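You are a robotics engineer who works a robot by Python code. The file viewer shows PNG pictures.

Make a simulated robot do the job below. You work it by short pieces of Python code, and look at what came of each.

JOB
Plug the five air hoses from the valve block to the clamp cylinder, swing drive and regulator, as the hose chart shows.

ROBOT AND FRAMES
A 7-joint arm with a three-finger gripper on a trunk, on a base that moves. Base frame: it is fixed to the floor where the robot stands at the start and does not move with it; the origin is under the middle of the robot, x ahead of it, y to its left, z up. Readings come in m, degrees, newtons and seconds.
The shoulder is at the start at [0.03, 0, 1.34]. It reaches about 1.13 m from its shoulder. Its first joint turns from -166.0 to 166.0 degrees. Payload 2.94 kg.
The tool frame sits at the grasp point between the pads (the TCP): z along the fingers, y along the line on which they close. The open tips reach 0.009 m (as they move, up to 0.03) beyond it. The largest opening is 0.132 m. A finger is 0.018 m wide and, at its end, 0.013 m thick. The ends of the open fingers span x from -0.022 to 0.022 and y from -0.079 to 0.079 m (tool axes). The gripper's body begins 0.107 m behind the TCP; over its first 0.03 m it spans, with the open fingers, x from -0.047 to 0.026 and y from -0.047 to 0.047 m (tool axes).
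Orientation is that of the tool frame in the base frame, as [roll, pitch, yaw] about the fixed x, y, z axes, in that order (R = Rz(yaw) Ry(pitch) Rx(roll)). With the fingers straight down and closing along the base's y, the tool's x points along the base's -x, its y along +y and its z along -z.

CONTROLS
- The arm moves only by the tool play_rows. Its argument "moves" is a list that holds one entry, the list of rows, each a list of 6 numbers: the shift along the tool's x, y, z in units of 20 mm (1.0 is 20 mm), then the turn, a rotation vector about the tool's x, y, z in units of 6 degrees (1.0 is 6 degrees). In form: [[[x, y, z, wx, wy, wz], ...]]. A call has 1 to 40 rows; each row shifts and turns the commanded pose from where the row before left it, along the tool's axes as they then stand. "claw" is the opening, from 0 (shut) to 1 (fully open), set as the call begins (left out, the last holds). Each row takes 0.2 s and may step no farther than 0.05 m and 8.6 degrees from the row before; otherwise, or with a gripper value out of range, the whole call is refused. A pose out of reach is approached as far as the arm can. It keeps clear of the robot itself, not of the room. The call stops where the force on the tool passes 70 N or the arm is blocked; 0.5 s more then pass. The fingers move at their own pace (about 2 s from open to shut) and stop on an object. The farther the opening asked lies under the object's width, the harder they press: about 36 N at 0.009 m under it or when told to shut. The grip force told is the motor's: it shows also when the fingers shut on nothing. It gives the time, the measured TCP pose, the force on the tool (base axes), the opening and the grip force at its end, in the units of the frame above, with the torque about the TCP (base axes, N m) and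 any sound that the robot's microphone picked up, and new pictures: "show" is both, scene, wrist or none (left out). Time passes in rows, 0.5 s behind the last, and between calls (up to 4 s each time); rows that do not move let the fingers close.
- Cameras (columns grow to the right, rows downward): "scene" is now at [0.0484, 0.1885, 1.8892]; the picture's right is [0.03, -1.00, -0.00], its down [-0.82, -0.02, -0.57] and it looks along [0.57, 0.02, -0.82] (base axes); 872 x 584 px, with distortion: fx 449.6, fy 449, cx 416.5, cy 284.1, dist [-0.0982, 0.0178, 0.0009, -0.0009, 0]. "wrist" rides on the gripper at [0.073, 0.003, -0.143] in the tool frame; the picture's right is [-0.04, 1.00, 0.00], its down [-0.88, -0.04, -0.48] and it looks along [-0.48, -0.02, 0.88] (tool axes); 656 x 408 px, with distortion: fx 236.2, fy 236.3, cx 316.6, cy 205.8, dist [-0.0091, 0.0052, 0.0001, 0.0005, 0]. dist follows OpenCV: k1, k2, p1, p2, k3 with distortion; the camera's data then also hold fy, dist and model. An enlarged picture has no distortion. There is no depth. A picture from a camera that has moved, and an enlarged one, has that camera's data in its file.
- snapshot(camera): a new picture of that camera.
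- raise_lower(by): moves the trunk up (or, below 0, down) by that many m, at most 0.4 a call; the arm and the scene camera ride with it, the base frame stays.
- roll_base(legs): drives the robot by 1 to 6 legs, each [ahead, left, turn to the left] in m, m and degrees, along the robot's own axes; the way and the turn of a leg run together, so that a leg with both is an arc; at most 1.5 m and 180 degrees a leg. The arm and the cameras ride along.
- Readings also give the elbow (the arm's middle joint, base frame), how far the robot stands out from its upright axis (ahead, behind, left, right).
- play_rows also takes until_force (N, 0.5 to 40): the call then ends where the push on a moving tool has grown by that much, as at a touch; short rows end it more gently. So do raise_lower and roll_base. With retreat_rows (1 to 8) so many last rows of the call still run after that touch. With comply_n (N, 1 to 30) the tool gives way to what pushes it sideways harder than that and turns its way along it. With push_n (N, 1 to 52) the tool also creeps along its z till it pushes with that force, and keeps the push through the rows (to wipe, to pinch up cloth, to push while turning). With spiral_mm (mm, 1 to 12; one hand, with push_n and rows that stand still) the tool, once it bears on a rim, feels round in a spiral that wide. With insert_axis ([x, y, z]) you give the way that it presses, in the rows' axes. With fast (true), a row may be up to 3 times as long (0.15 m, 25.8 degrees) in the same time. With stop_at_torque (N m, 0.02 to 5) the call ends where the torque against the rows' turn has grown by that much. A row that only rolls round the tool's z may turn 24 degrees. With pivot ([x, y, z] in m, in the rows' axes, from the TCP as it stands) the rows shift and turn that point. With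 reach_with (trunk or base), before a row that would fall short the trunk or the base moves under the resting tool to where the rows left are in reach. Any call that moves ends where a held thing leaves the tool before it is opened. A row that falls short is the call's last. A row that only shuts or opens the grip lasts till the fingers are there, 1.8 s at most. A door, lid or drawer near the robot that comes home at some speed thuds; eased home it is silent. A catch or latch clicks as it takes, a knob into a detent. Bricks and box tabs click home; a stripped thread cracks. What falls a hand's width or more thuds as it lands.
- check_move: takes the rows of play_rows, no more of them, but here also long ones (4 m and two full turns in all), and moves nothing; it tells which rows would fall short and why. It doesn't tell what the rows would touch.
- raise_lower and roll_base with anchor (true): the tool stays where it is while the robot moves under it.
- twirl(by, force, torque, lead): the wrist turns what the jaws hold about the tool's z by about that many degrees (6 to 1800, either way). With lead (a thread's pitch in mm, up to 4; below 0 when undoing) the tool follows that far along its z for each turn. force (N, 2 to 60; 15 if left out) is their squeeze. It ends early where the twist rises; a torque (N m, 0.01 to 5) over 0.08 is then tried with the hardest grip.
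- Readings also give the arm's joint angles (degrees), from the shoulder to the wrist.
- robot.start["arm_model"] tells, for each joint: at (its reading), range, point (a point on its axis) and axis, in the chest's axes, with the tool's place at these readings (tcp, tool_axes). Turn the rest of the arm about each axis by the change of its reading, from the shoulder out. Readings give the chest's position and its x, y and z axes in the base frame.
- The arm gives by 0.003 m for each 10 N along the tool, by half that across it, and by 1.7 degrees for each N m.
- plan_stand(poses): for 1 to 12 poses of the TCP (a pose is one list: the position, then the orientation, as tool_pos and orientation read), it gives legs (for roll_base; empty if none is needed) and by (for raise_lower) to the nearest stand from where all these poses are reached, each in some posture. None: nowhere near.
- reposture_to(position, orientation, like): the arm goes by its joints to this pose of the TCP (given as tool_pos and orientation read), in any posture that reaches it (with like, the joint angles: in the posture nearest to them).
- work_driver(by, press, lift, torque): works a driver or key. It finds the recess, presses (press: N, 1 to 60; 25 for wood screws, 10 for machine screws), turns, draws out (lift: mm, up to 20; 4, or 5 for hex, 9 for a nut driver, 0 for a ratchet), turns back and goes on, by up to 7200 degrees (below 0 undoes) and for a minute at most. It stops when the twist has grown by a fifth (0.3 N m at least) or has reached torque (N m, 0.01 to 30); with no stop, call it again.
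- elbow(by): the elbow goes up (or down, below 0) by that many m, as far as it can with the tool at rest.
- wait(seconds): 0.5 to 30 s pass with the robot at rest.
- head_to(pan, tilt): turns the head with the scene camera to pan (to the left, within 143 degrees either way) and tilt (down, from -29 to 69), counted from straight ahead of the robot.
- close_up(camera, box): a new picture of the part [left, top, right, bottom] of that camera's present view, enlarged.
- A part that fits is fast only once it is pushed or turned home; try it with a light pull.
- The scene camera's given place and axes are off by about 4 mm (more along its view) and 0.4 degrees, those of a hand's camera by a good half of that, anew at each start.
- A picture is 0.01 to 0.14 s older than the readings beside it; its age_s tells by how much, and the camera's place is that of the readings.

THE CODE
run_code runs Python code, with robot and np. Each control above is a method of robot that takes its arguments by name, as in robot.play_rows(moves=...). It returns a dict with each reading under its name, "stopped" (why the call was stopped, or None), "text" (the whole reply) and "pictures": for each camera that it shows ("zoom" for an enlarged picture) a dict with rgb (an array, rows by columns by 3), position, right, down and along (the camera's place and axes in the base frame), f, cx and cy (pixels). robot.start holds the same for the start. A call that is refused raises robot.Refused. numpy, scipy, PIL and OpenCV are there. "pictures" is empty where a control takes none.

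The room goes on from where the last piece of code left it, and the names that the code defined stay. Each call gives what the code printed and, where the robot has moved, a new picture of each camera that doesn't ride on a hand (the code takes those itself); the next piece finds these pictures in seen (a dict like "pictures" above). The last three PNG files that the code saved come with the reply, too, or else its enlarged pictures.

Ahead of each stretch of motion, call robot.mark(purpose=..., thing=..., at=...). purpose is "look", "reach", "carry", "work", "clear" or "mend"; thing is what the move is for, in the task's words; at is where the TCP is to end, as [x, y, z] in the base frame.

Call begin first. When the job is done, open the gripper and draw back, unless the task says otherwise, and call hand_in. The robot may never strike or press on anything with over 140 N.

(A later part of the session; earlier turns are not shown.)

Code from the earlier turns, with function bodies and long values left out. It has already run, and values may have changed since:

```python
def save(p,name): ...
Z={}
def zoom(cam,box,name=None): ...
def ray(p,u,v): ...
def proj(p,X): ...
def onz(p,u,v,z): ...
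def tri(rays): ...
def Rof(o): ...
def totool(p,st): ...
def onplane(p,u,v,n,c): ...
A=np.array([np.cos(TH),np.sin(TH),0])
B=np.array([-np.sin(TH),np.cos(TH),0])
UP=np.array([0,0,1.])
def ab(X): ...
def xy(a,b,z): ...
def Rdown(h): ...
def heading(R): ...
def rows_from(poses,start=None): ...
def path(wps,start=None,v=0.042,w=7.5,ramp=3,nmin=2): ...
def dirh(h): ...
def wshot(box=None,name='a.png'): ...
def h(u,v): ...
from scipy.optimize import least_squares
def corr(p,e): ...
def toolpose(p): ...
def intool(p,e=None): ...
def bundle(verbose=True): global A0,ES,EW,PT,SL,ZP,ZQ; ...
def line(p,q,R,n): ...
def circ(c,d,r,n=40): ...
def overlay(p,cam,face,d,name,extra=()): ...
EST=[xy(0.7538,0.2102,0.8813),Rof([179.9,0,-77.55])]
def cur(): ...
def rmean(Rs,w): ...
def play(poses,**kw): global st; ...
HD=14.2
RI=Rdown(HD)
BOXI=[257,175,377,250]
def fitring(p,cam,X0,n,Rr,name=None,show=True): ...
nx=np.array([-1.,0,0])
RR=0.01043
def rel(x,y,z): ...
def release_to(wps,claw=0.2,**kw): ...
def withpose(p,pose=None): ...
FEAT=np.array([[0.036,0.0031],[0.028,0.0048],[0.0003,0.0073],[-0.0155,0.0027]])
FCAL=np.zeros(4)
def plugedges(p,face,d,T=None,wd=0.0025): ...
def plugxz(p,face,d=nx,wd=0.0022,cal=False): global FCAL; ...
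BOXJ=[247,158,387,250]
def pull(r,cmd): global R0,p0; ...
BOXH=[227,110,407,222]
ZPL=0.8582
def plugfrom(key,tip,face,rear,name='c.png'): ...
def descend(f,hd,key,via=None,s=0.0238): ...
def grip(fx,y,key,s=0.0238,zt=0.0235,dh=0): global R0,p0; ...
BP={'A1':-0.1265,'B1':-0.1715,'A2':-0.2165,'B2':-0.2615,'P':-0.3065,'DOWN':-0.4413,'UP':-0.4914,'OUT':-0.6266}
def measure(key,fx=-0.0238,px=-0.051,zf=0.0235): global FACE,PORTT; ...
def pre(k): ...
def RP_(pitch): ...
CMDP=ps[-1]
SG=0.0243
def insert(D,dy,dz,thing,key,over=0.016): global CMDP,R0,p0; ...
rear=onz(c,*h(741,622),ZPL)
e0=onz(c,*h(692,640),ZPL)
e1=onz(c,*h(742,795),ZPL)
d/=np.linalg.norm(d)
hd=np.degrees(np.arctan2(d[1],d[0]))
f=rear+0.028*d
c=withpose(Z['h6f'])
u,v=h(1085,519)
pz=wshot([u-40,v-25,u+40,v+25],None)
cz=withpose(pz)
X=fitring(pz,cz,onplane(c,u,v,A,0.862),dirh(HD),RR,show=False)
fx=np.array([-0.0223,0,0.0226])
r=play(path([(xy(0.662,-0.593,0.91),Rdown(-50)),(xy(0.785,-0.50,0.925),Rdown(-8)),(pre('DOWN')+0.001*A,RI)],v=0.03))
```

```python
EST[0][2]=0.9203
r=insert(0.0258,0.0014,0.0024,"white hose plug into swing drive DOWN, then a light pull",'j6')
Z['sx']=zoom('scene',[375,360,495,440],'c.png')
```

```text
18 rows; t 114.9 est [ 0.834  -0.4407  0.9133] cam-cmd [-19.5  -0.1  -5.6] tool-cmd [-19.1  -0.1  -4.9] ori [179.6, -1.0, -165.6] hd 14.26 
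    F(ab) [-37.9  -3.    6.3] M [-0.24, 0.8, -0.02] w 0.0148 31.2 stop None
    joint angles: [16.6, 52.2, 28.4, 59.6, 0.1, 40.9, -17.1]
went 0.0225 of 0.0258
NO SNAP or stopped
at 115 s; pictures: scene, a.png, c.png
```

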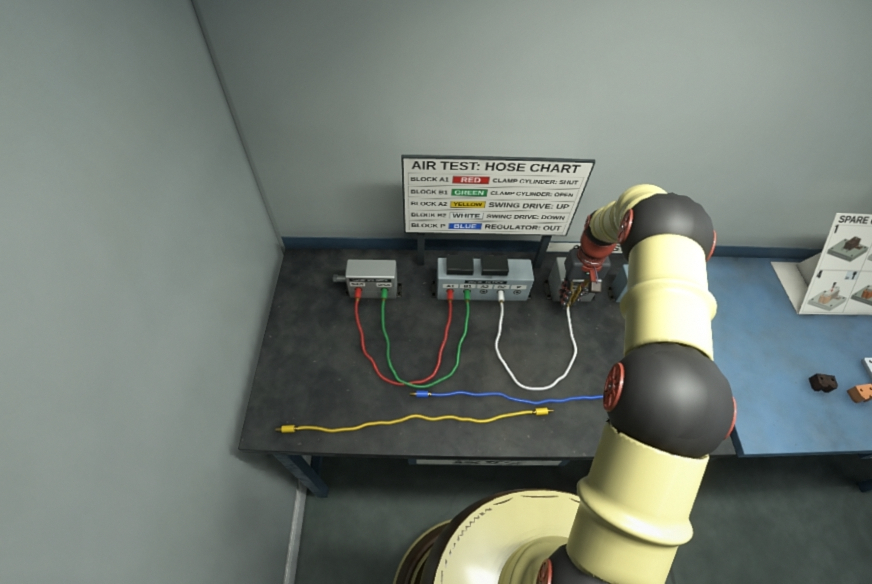

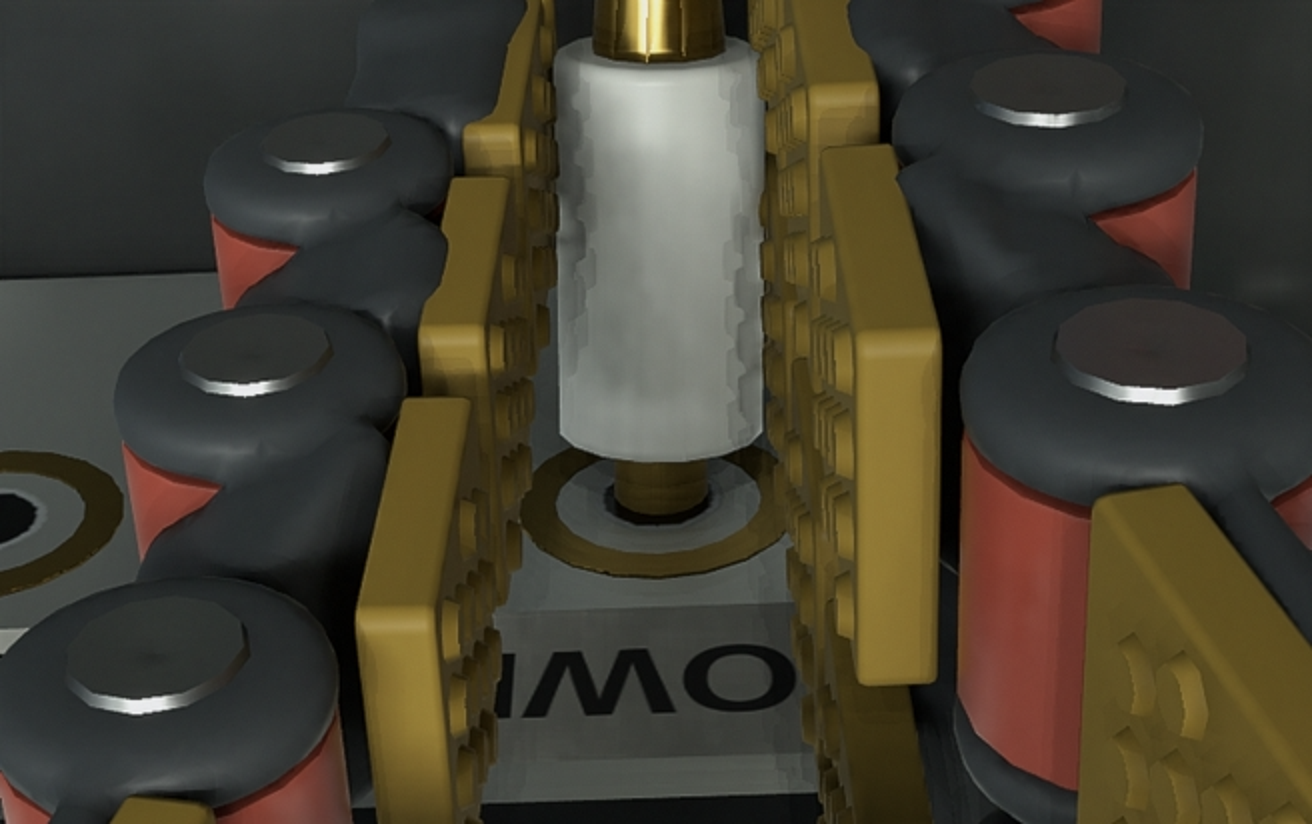

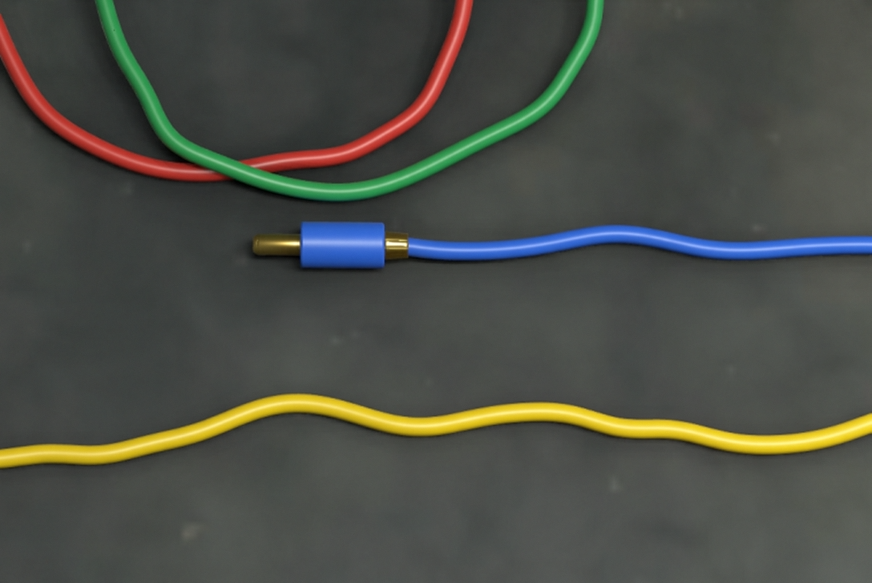

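```python
robot.mark(purpose="mend",thing="level the white plug in swing drive DOWN",at=[float(x) for x in xy(0.833,-0.441,0.918)])
EST[0],EST[1]=CMDP[0].copy(),CMDP[1].copy(); print(ab(EST[0]))
q=xy(0.8355,-0.4413,0.9188)
r=play(path([(q,RP_(0.3))],v=0.006,ramp=1)); EST[0]=q; EST[1]=RP_(0.3)
Z['j6b']=p=wshot(BOXJ,None); overlay(p,intool(p),np.array([-0.0243,0,0.0222]),nx,'a.png')
```

```text
[ 0.8532 -0.4406  0.9185]
4 rows; t 116.1 est [ 0.8351 -0.4412  0.9174] cam-cmd [-0.5  0.5 -5. ] tool-cmd [-2.   0.  -4.1] ori [179.7, -0.4, -165.8] hd 14.21 
    F(ab) [-4.8 -2.  -3.9] M [-0.09, 0.29, -0.04] w 0.0148 31.4 stop None
    joint angles: [16.8, 50.0, 29.5, 61.7, 0.3, 38.9, -17.4]
at 116 s; pictures: scene, a.png
```

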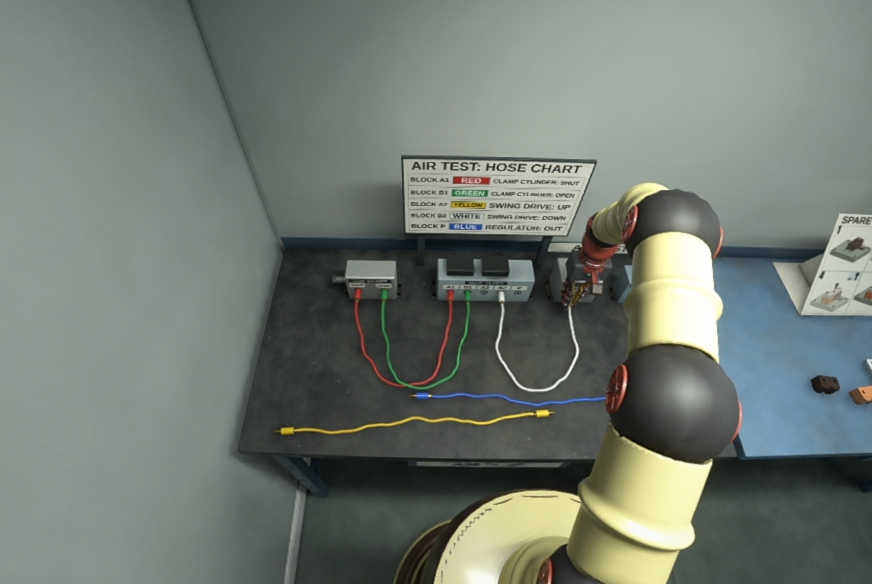

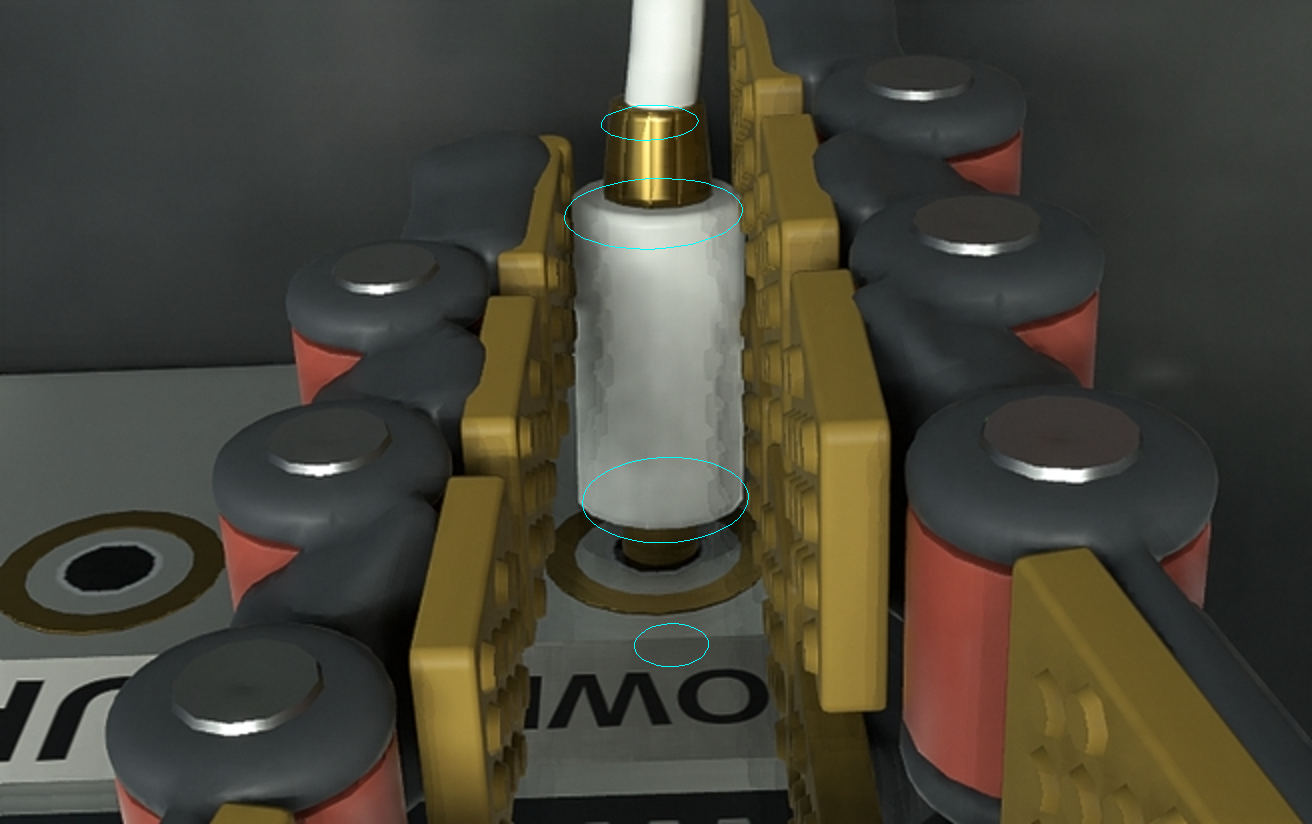

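```python
def plugpitch(key,q_hose,q_junc,q_rim,PORTX):
    p=Z[key]; T=intool(p); rs=[ray(T,*h(*q)) for q in (q_hose,q_junc,q_rim)]
    def res(x):
        d=np.array([-np.cos(x[2]),0,-np.sin(x[2])]); up=np.array([np.sin(x[2]),0,-np.cos(x[2])]); f=np.array([x[0],0,x[1]]); out=[]
        for (o,e),(s,hh),cal in zip(rs,FEAT,FCAL):
            X=f-s*d+hh*up; out.append(((o[0]+e[0]*(X[2]-o[2])/e[2])-X[0]-cal)*1e4)
        t=(PORTX[0]-0.0005-f[0])/d[0]; out.append((f[2]+t*d[2]-PORTX[2])*3e3)
        return out
    s=least_squares(res,[-0.022,0.021,0.05],x_scale=[1e-3,1e-3,0.02]); print('face x,z',s.x[:2],'pitch up',np.degrees(s.x[2]),s.fun.round(1)); return s.x
pz=wshot([222,195,302,245],None); Tz=intool(pz); X0=onplane(intool(Z['j6b']),*h(109,569),[1,0,0],-0.028)
XU=fitring(pz,Tz,X0,nx,RR); print(X0)
x=plugpitch('j6b',(662,110),(657,207),(660,528),XU)
d=np.array([-np.cos(x[2]),0,-np.sin(x[2])])
overlay(Z['j6b'],intool(Z['j6b']),np.array([x[0],-0.0004,x[1]]),d,'a.png',[circ(XU,nx,RR),circ(XU+[0,0.05,0],nx,RR)])
```

```text
ring [-0.0286 -0.0505  0.0202] n 60 rms(0.1mm) 0.48
[-0.028  -0.0505  0.019 ]
face x,z [-0.0235  0.0209] pitch up 8.107025770301828 [ 0.9 -0.5 -0.3 -0.4]
at 116 s; pictures: a.png
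```

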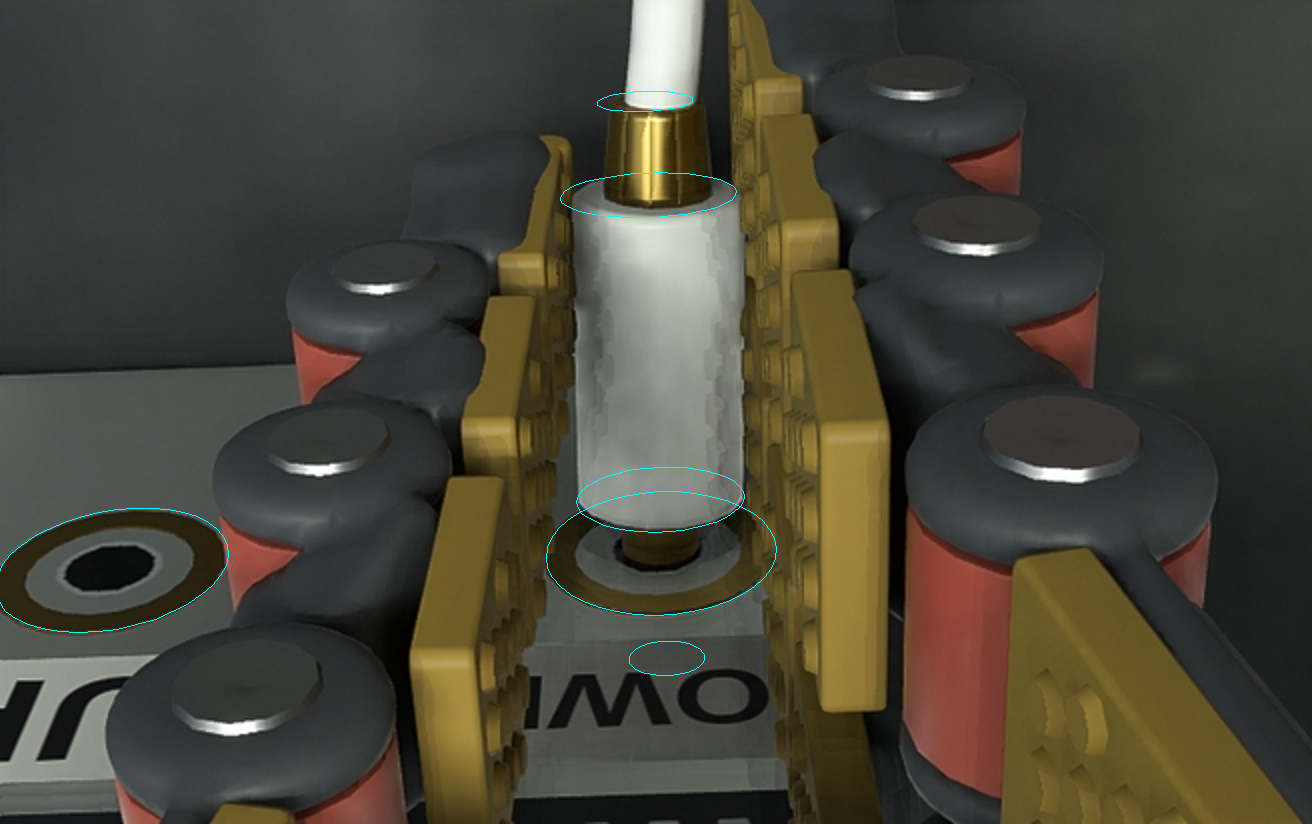

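```python
p0,R0=cur(); q=p0+0.0052*UP-0.0005*B
r=play(line(p0,q,R0,3)); EST[0]=q; EST[1]=R0
Z['j6c']=p=wshot(BOXJ,'a.png')
pz=wshot([222,190,302,240],None); Tz=intool(pz); XU=fitring(pz,Tz,XU+[0,0.0003,0.002],nx,RR)
```

```text
3 rows; t 117.4 est [ 0.8327 -0.4407  0.9179] cam-cmd [-2.1  2.2 -6.2] tool-cmd [-3.5  0.1 -6. ] ori [179.6, -0.3, -165.7] hd 14.25 
    F(ab) [-2.3  1.  -6.2] M [-0.04, 0.24, 0.05] w 0.0148 31.4 stop None
    joint angles: [16.9, 49.4, 29.6, 62.1, 0.5, 38.9, -17.7]
ring [-0.0291 -0.0505  0.0234] n 63 rms(0.1mm) 2.0
at 117 s; pictures: scene, a.png
```

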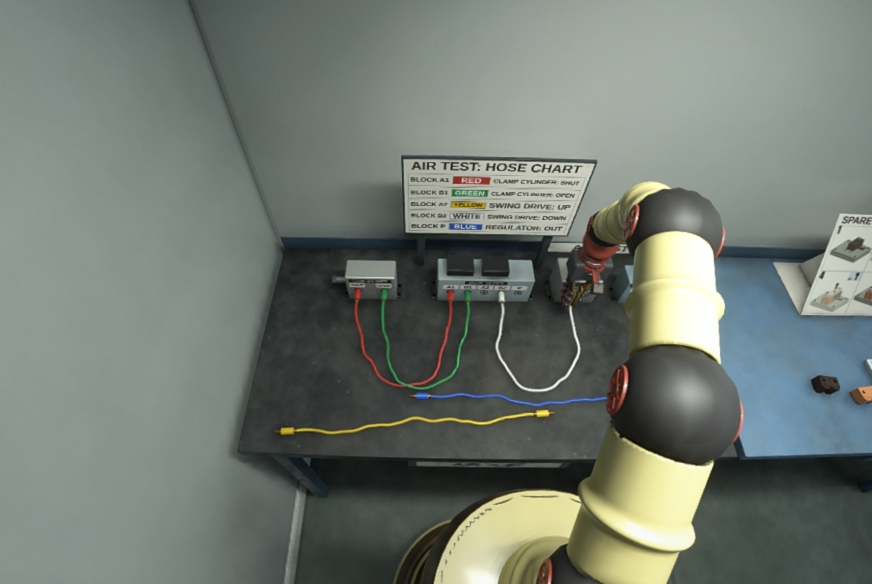

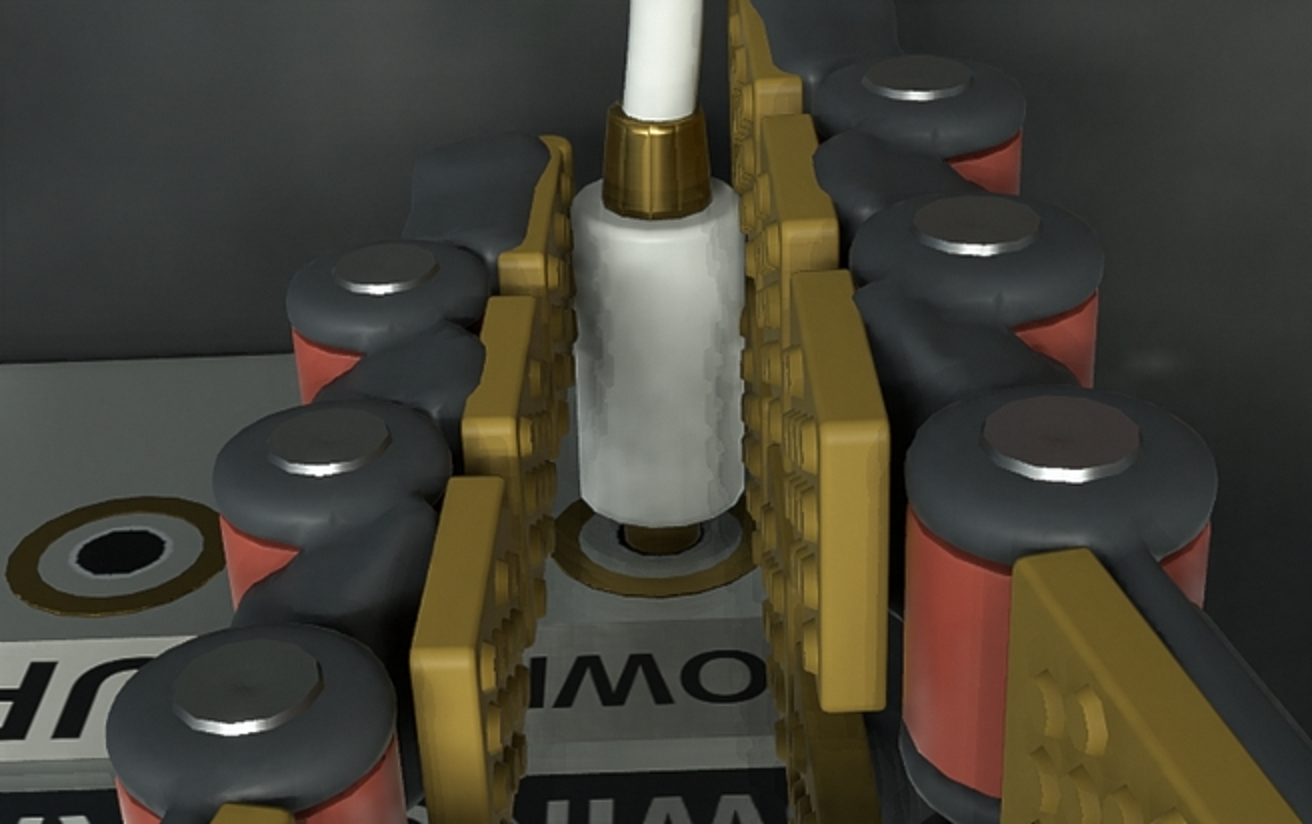

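```python
robot.mark(purpose="work",thing="white hose plug into swing drive DOWN, then a light pull",at=[float(x) for x in xy(0.838,-0.441,0.9175)])
p0,R0=cur(); n=10
ps=[(p0+(0.019*A+0.0003*B)*(i+1)/n,RP_(0.3+1.7*(i+1)/n)) for i in range(n)]
r=play(ps,until_force=38); act=EST[0].copy(); CMDP=ps[-1]
p=wshot(BOXI,'a.png')
if 'snap' in r['text'] and r['stopped'] is None:
    EST[0],EST[1]=CMDP[0].copy(),CMDP[1].copy()
    q=xy(act@A-0.004,CMDP[0]@B,0.9185)
    r=play(path([(q,RI)],v=0.006,ramp=1)); EST[0]=q; EST[1]=RI.copy()
    p=wshot(BOXI,'b.png')
```

```text
10 rows; t 119.6 est [ 0.8393 -0.4416  0.9192] cam-cmd [-14.6   1.3  -4.5] tool-cmd [-15.9  -1.5  -5. ] ori [179.6, 0.0, -165.5] hd 14.33 
    F(ab) [-27.3  -1.1   2.4] M [-0.18, 0.5, 0.04] w 0.0148 31.2 stop None
    joint angles: [16.6, 51.2, 28.7, 60.2, 0.6, 40.0, -17.7] | heard: snap
4 rows; t 120.6 est [ 0.8363 -0.4417  0.9183] cam-cmd [ 3.5  0.5 -1.3] tool-cmd [ 3.1 -1.5  0.1] ori [179.9, 0.4, -165.3] hd 14.32 
    F(ab) [ 3.3 -2.5  1.1] M [0.05, -0.15, -0.02] w 0.0148 30.2 stop None
    joint angles: [16.8, 49.7, 29.5, 61.8, 0.5, 38.3, -17.8]
at 121 s; pictures: scene, a.png, b.png
```

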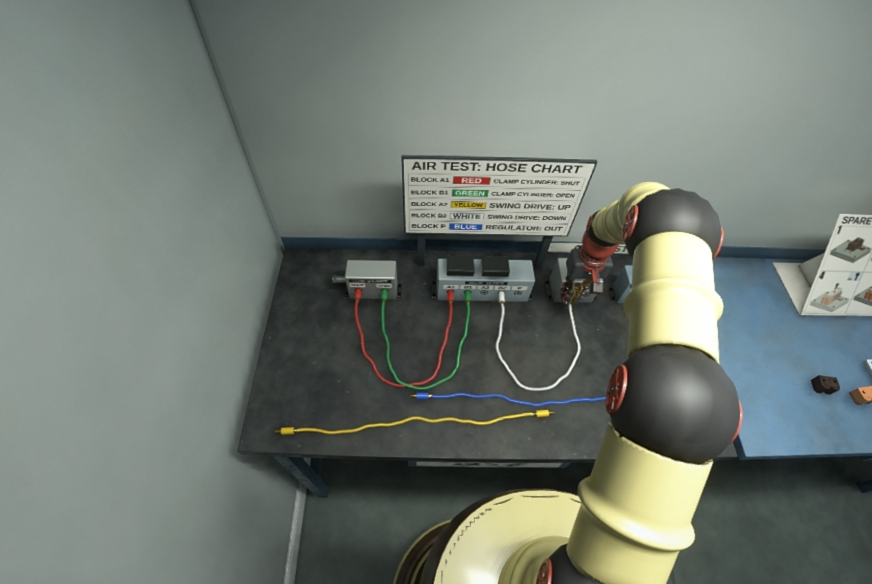

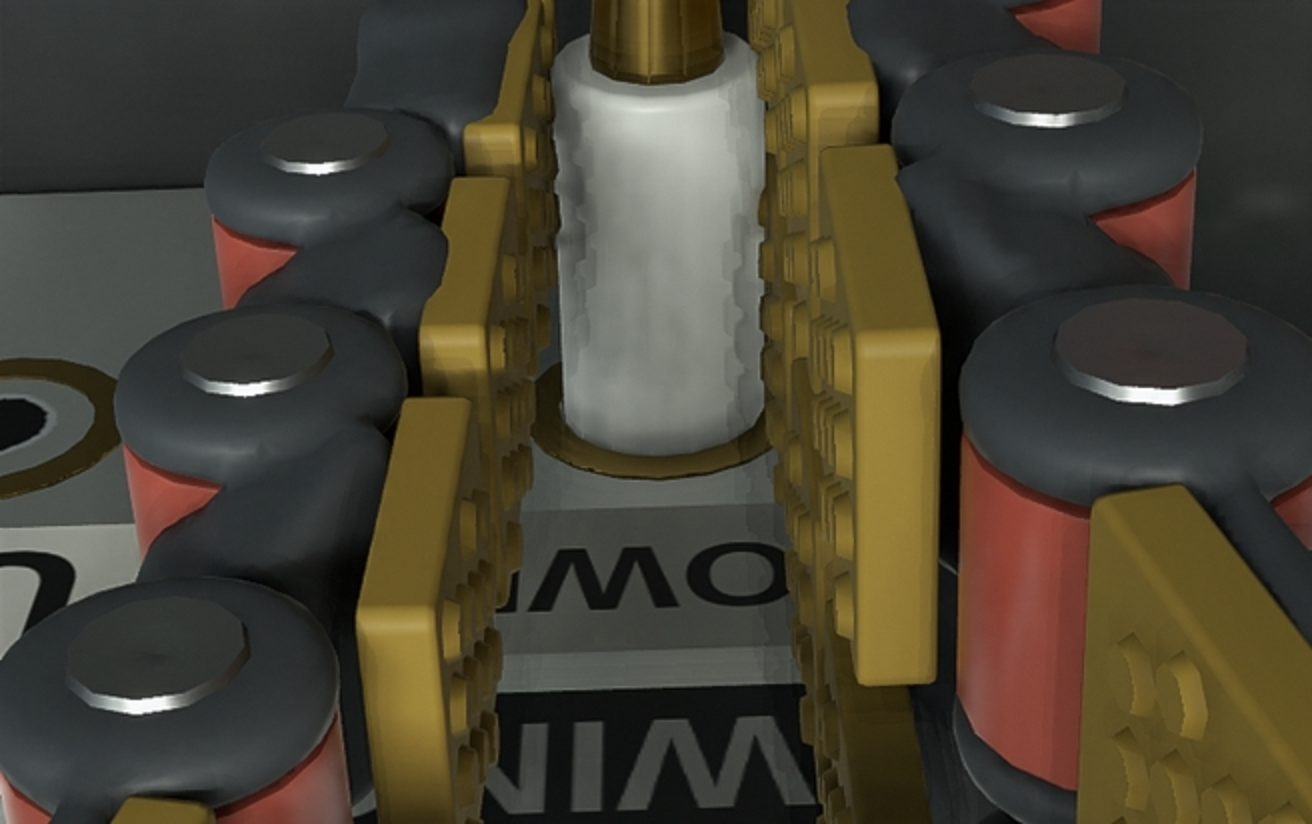

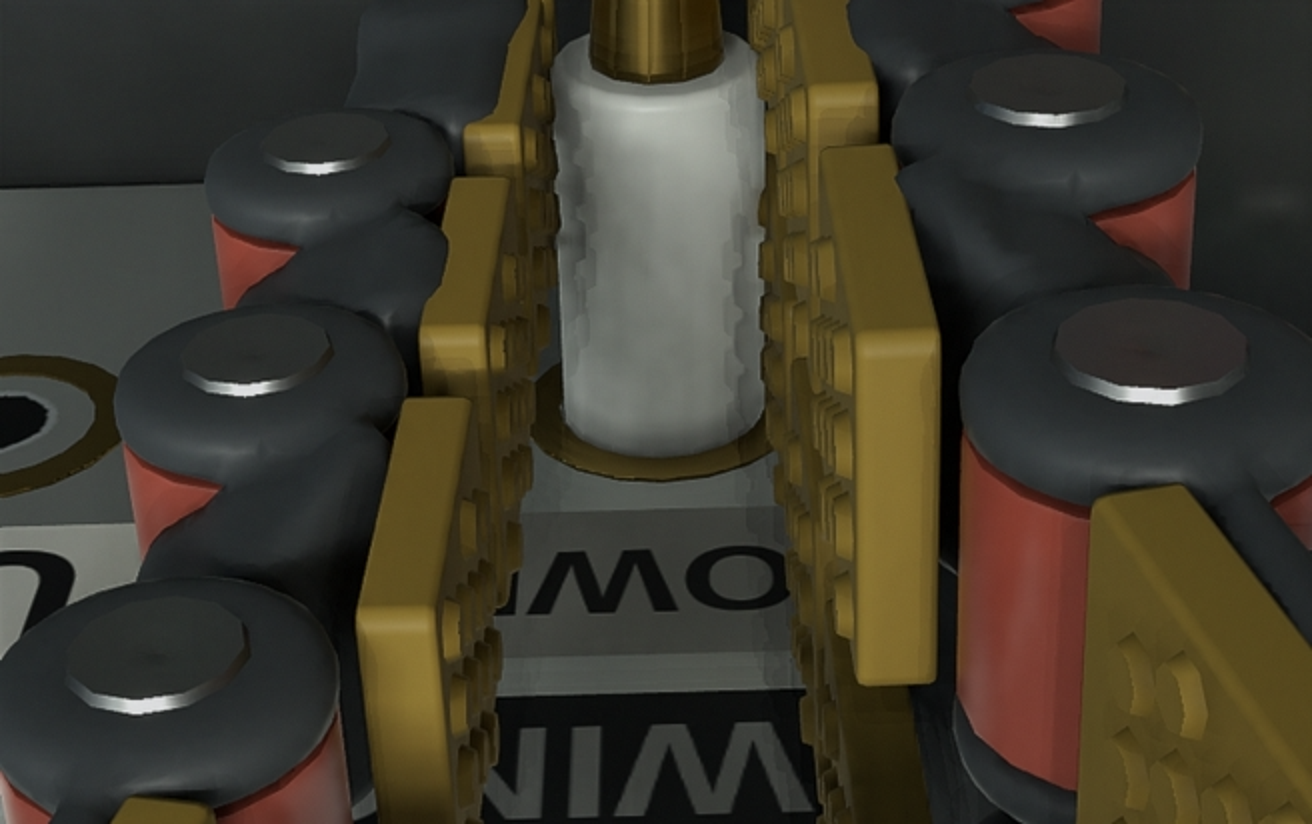

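```python
p0,R0=cur(); q=p0-0.002*A
r=play([(q,RI)]); EST[0]=q; EST[1]=RI.copy()
assert ab(r['wrist_force'])[0]>4.5
robot.mark(purpose="clear",thing="white plug in DOWN",at=[float(x) for x in xy(0.82,-0.442,0.955)])
robot.mark(purpose="reach",thing="blue hose, right plug",at=[float(x) for x in xy(0.6,-0.638,0.882)])
r=release_to([(xy(0.775,-0.475,0.962),Rdown(2)),(xy(0.63,-0.595,0.95),Rdown(-64)),(xy(0.60,-0.625,0.925),Rdown(-75))])
Z['h7f']=wshot(None,'a.png'); Z['h7']=wshot(BOXH,'b.png')
```

```text
1 rows; t 120.9 est [ 0.8388 -0.4414  0.9181] cam-cmd [ 6.   1.6 -0.9] tool-cmd [ 5.  -1.5  0. ] ori [-180.0, 0.7, -165.6] hd 14.36 
    F(ab) [ 8.5 -1.2 -0.9] M [0.02, -0.14, -0.02] w 0.0148 31.2 stop None
    joint angles: [16.8, 49.2, 29.8, 62.2, 0.5, 37.7, -17.8]
16 rows; t 125.5 est [ 0.6006 -0.6256  0.9245] cam-cmd [ 2.2 -2.1 -2.3] tool-cmd [ 1.9 -2.  -0.8] ori [179.8, -0.3, 104.9] hd -75.04 
    F(ab) [ 0.8  0.3 -0.2] M [0.02, 0.0, -0.03] w 0.0264 0.0 stop None
    joint angles: [41.9, 34.8, 39.0, 79.7, 0.8, 26.4, 46.3]
at 126 s; pictures: scene, a.png, b.png
```

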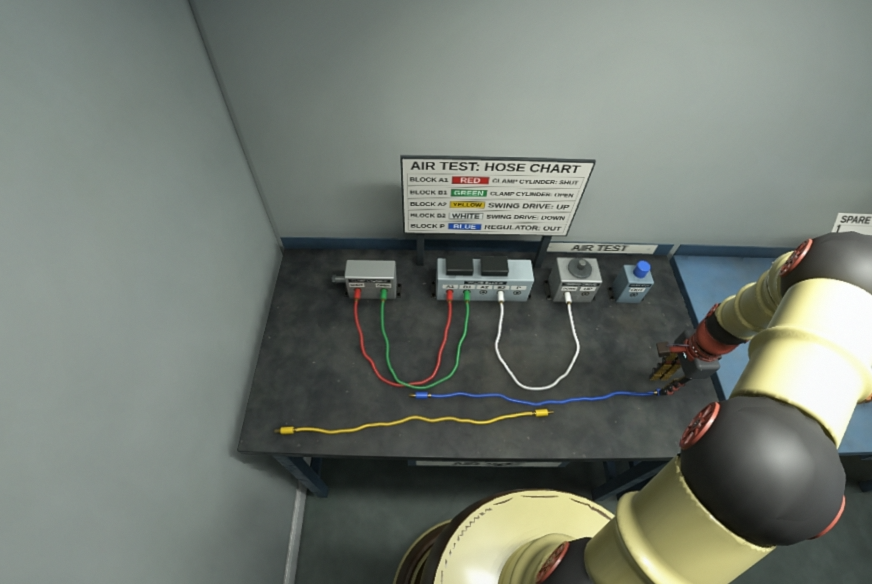

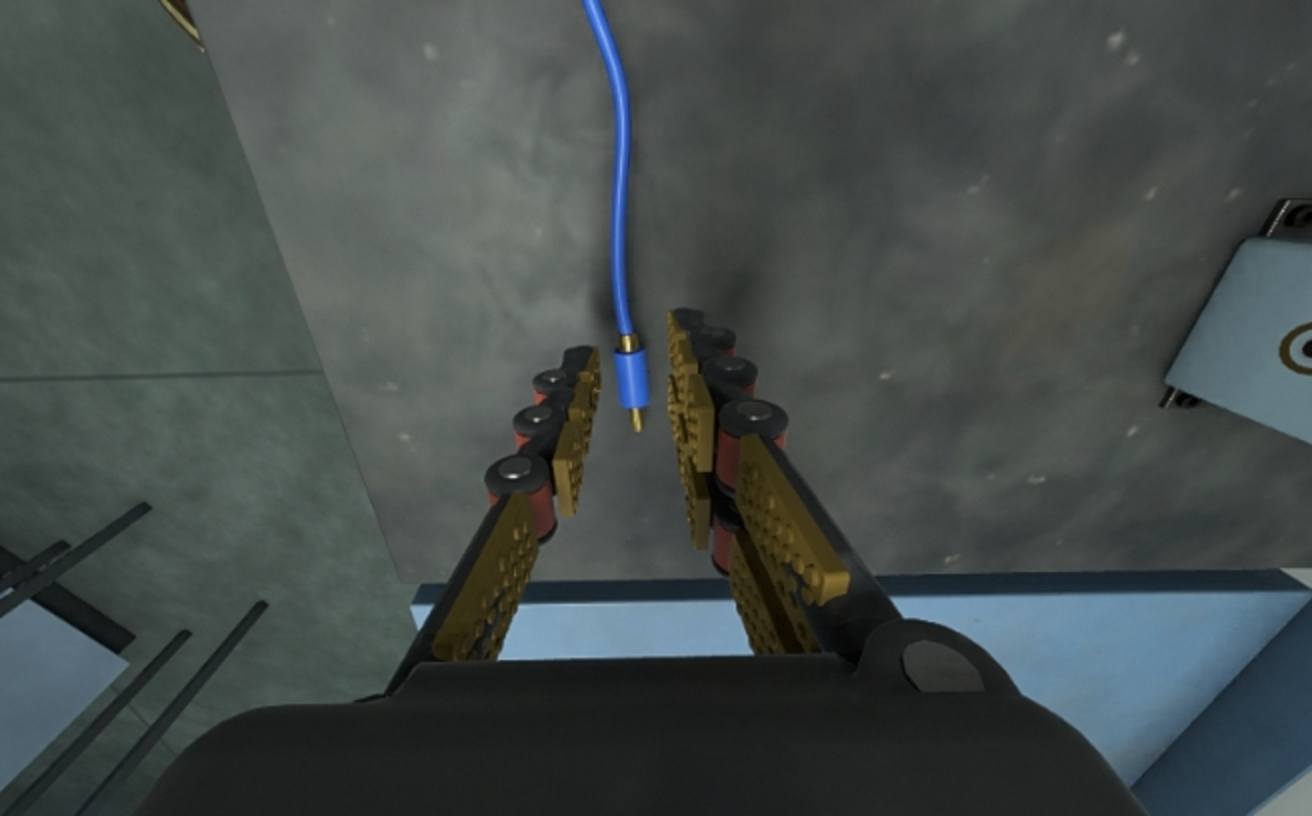

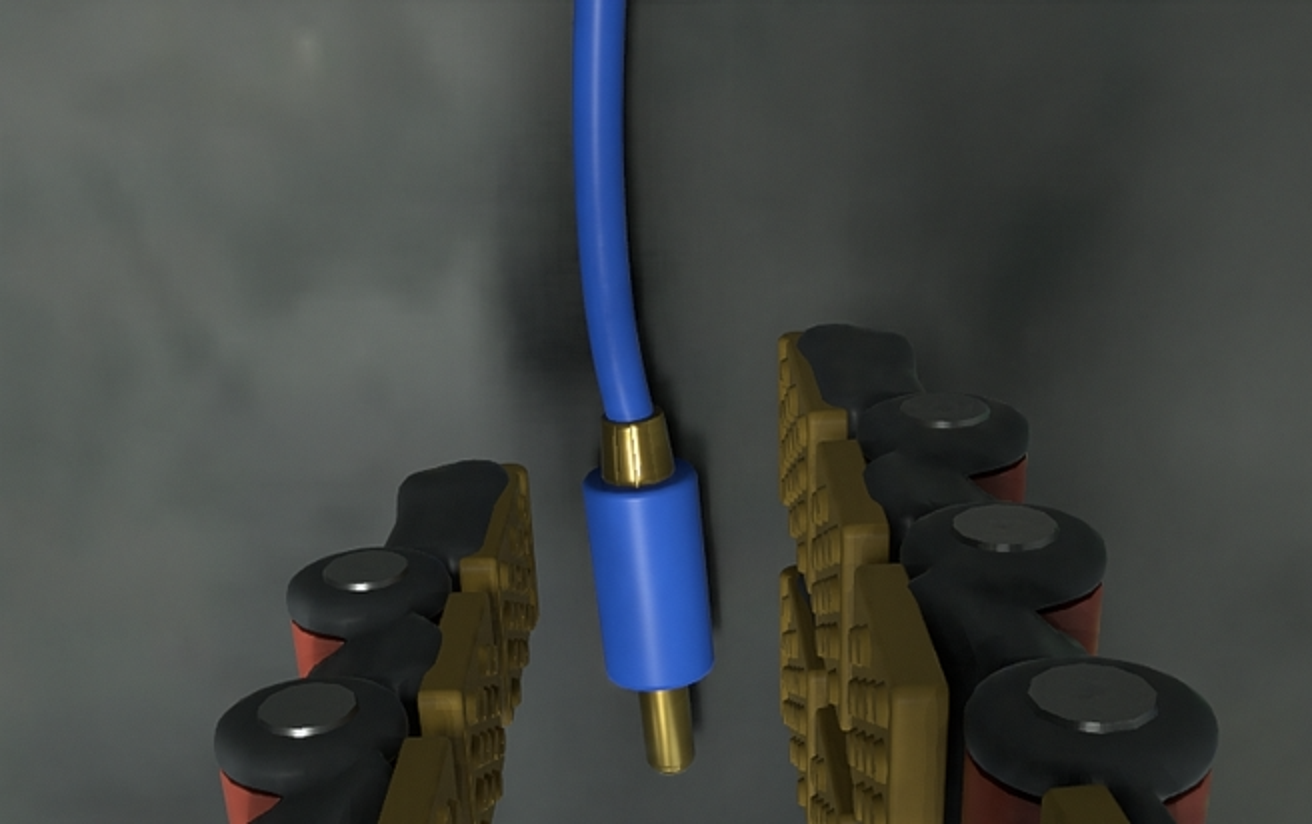

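```python
EST[0][2]-=0.0005
f,hd=plugfrom('h7',(670,760),(661,667),(640,481),None)
fx=descend(f,hd,'g7',s=SG+0.0012)
```

```text
face [ 0.6004 -0.6611  0.8582] hd -71.7 len 0.042
5 rows; t 126.9 est [ 0.5985 -0.6362  0.8818] cam-cmd [ 1.  -0.5  0.5] tool-cmd [-0.9 -3.   1.4] ori [-179.9, 0.1, 108.2] hd -71.74 
    F(ab) [ 0.1 -0.8  0.2] M [0.02, 0.03, -0.01] w 0.0264 0.0 stop None
    joint angles: [42.6, 39.9, 39.4, 76.2, -0.1, 24.3, 43.2]
plug face [-0.0246  0.      0.0227] res(0.1mm) [ 0.5 -0.9  0.5 -0.2]
at 127 s; pictures: scene, b.png
```

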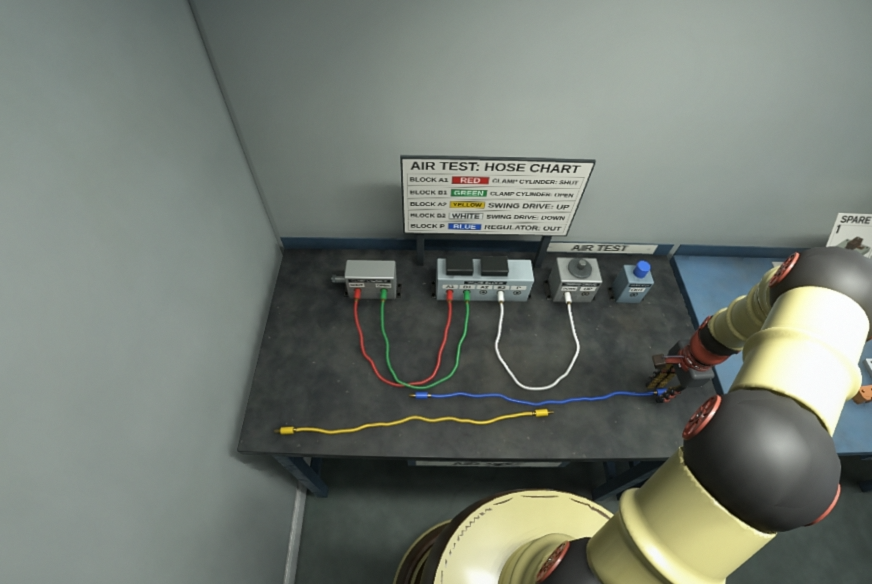

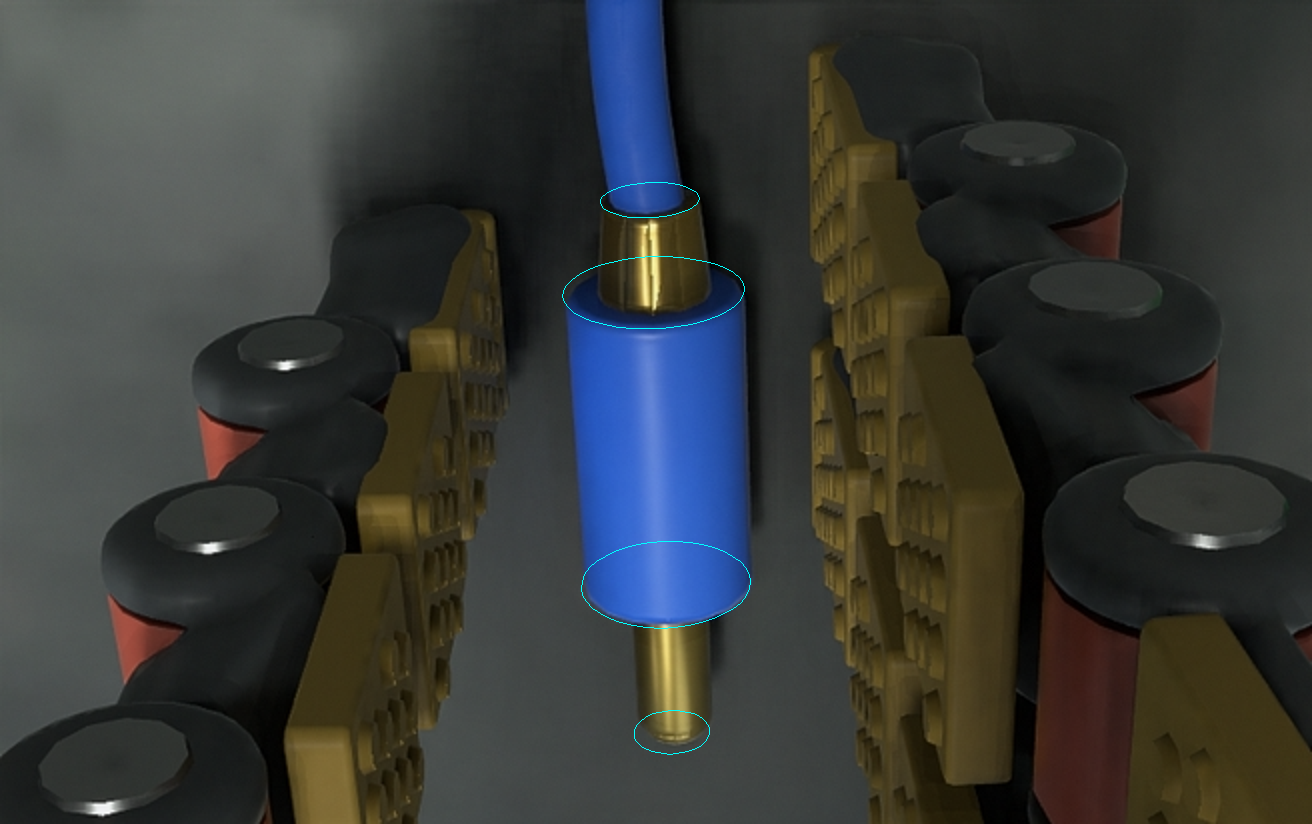

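```python
SG=0.0233
r=grip(fx,0.0,'g7c',s=SG,zt=0.0229)
assert 0.0135<r['grip_width']<0.0155
robot.mark(purpose="carry",thing="blue hose plug to regulator OUT",at=[float(x) for x in pre('OUT')+0.028*A])
r=play(path([(xy(0.61,-0.645,0.91),Rdown(-67)),(xy(0.745,-0.645,0.92),Rdown(-12)),(pre('OUT')+0.001*A-0.001*UP,RI)],v=0.03))
measure('i7',fx=-SG,zf=0.0229)
```

```text
4 rows; t 127.8 est [ 0.5986 -0.6376  0.8822] cam-cmd [1.1 0.5 0.4] tool-cmd [-1.1 -1.3  0.9] ori [-179.7, 0.1, 108.7] hd -71.62 
    F(ab) [-0.1 -0.1  0.9] M [-0.02, -0.01, 0.03] w 0.0149 18.1 stop None
    mean force: [0.0, 0.0, 0.0] | joint angles: [42.7, 40.1, 39.3, 76.0, -0.1, 24.5, 42.6]
plug face [-0.0233  0.      0.0225] res(0.1mm) [ 0.3 -0.7  1.  -0.5]
15 rows; t 131.2 est [ 0.8122 -0.6271  0.9171] cam-cmd [ 2.2  0.6 -1. ] tool-cmd [ 2.3 -1.2 -1.7] ori [-179.9, 0.5, -166.0] hd 14.15 
    F(ab) [ 0.6 -0.   0.2] M [0.01, 0.01, -0.01] w 0.0149 30.5 stop None
    joint angles: [31.0, 58.2, 23.9, 52.0, 0.3, 45.2, -31.4]
plug face [-0.0233  0.      0.0225] res(0.1mm) [-0.2  0.7 -3.1  0.8]
hole [-0.051   0.0011  0.024 ] [  75   45 2640]
ring [-0.0481  0.0012  0.0199] n 55 rms(0.1mm) 0.89
port-face [-24.882    1.2012  -2.5291] port abs [ 0.8604 -0.6258  0.8973]
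at 131 s; pictures: scene, c.png, a.png, b.png
```

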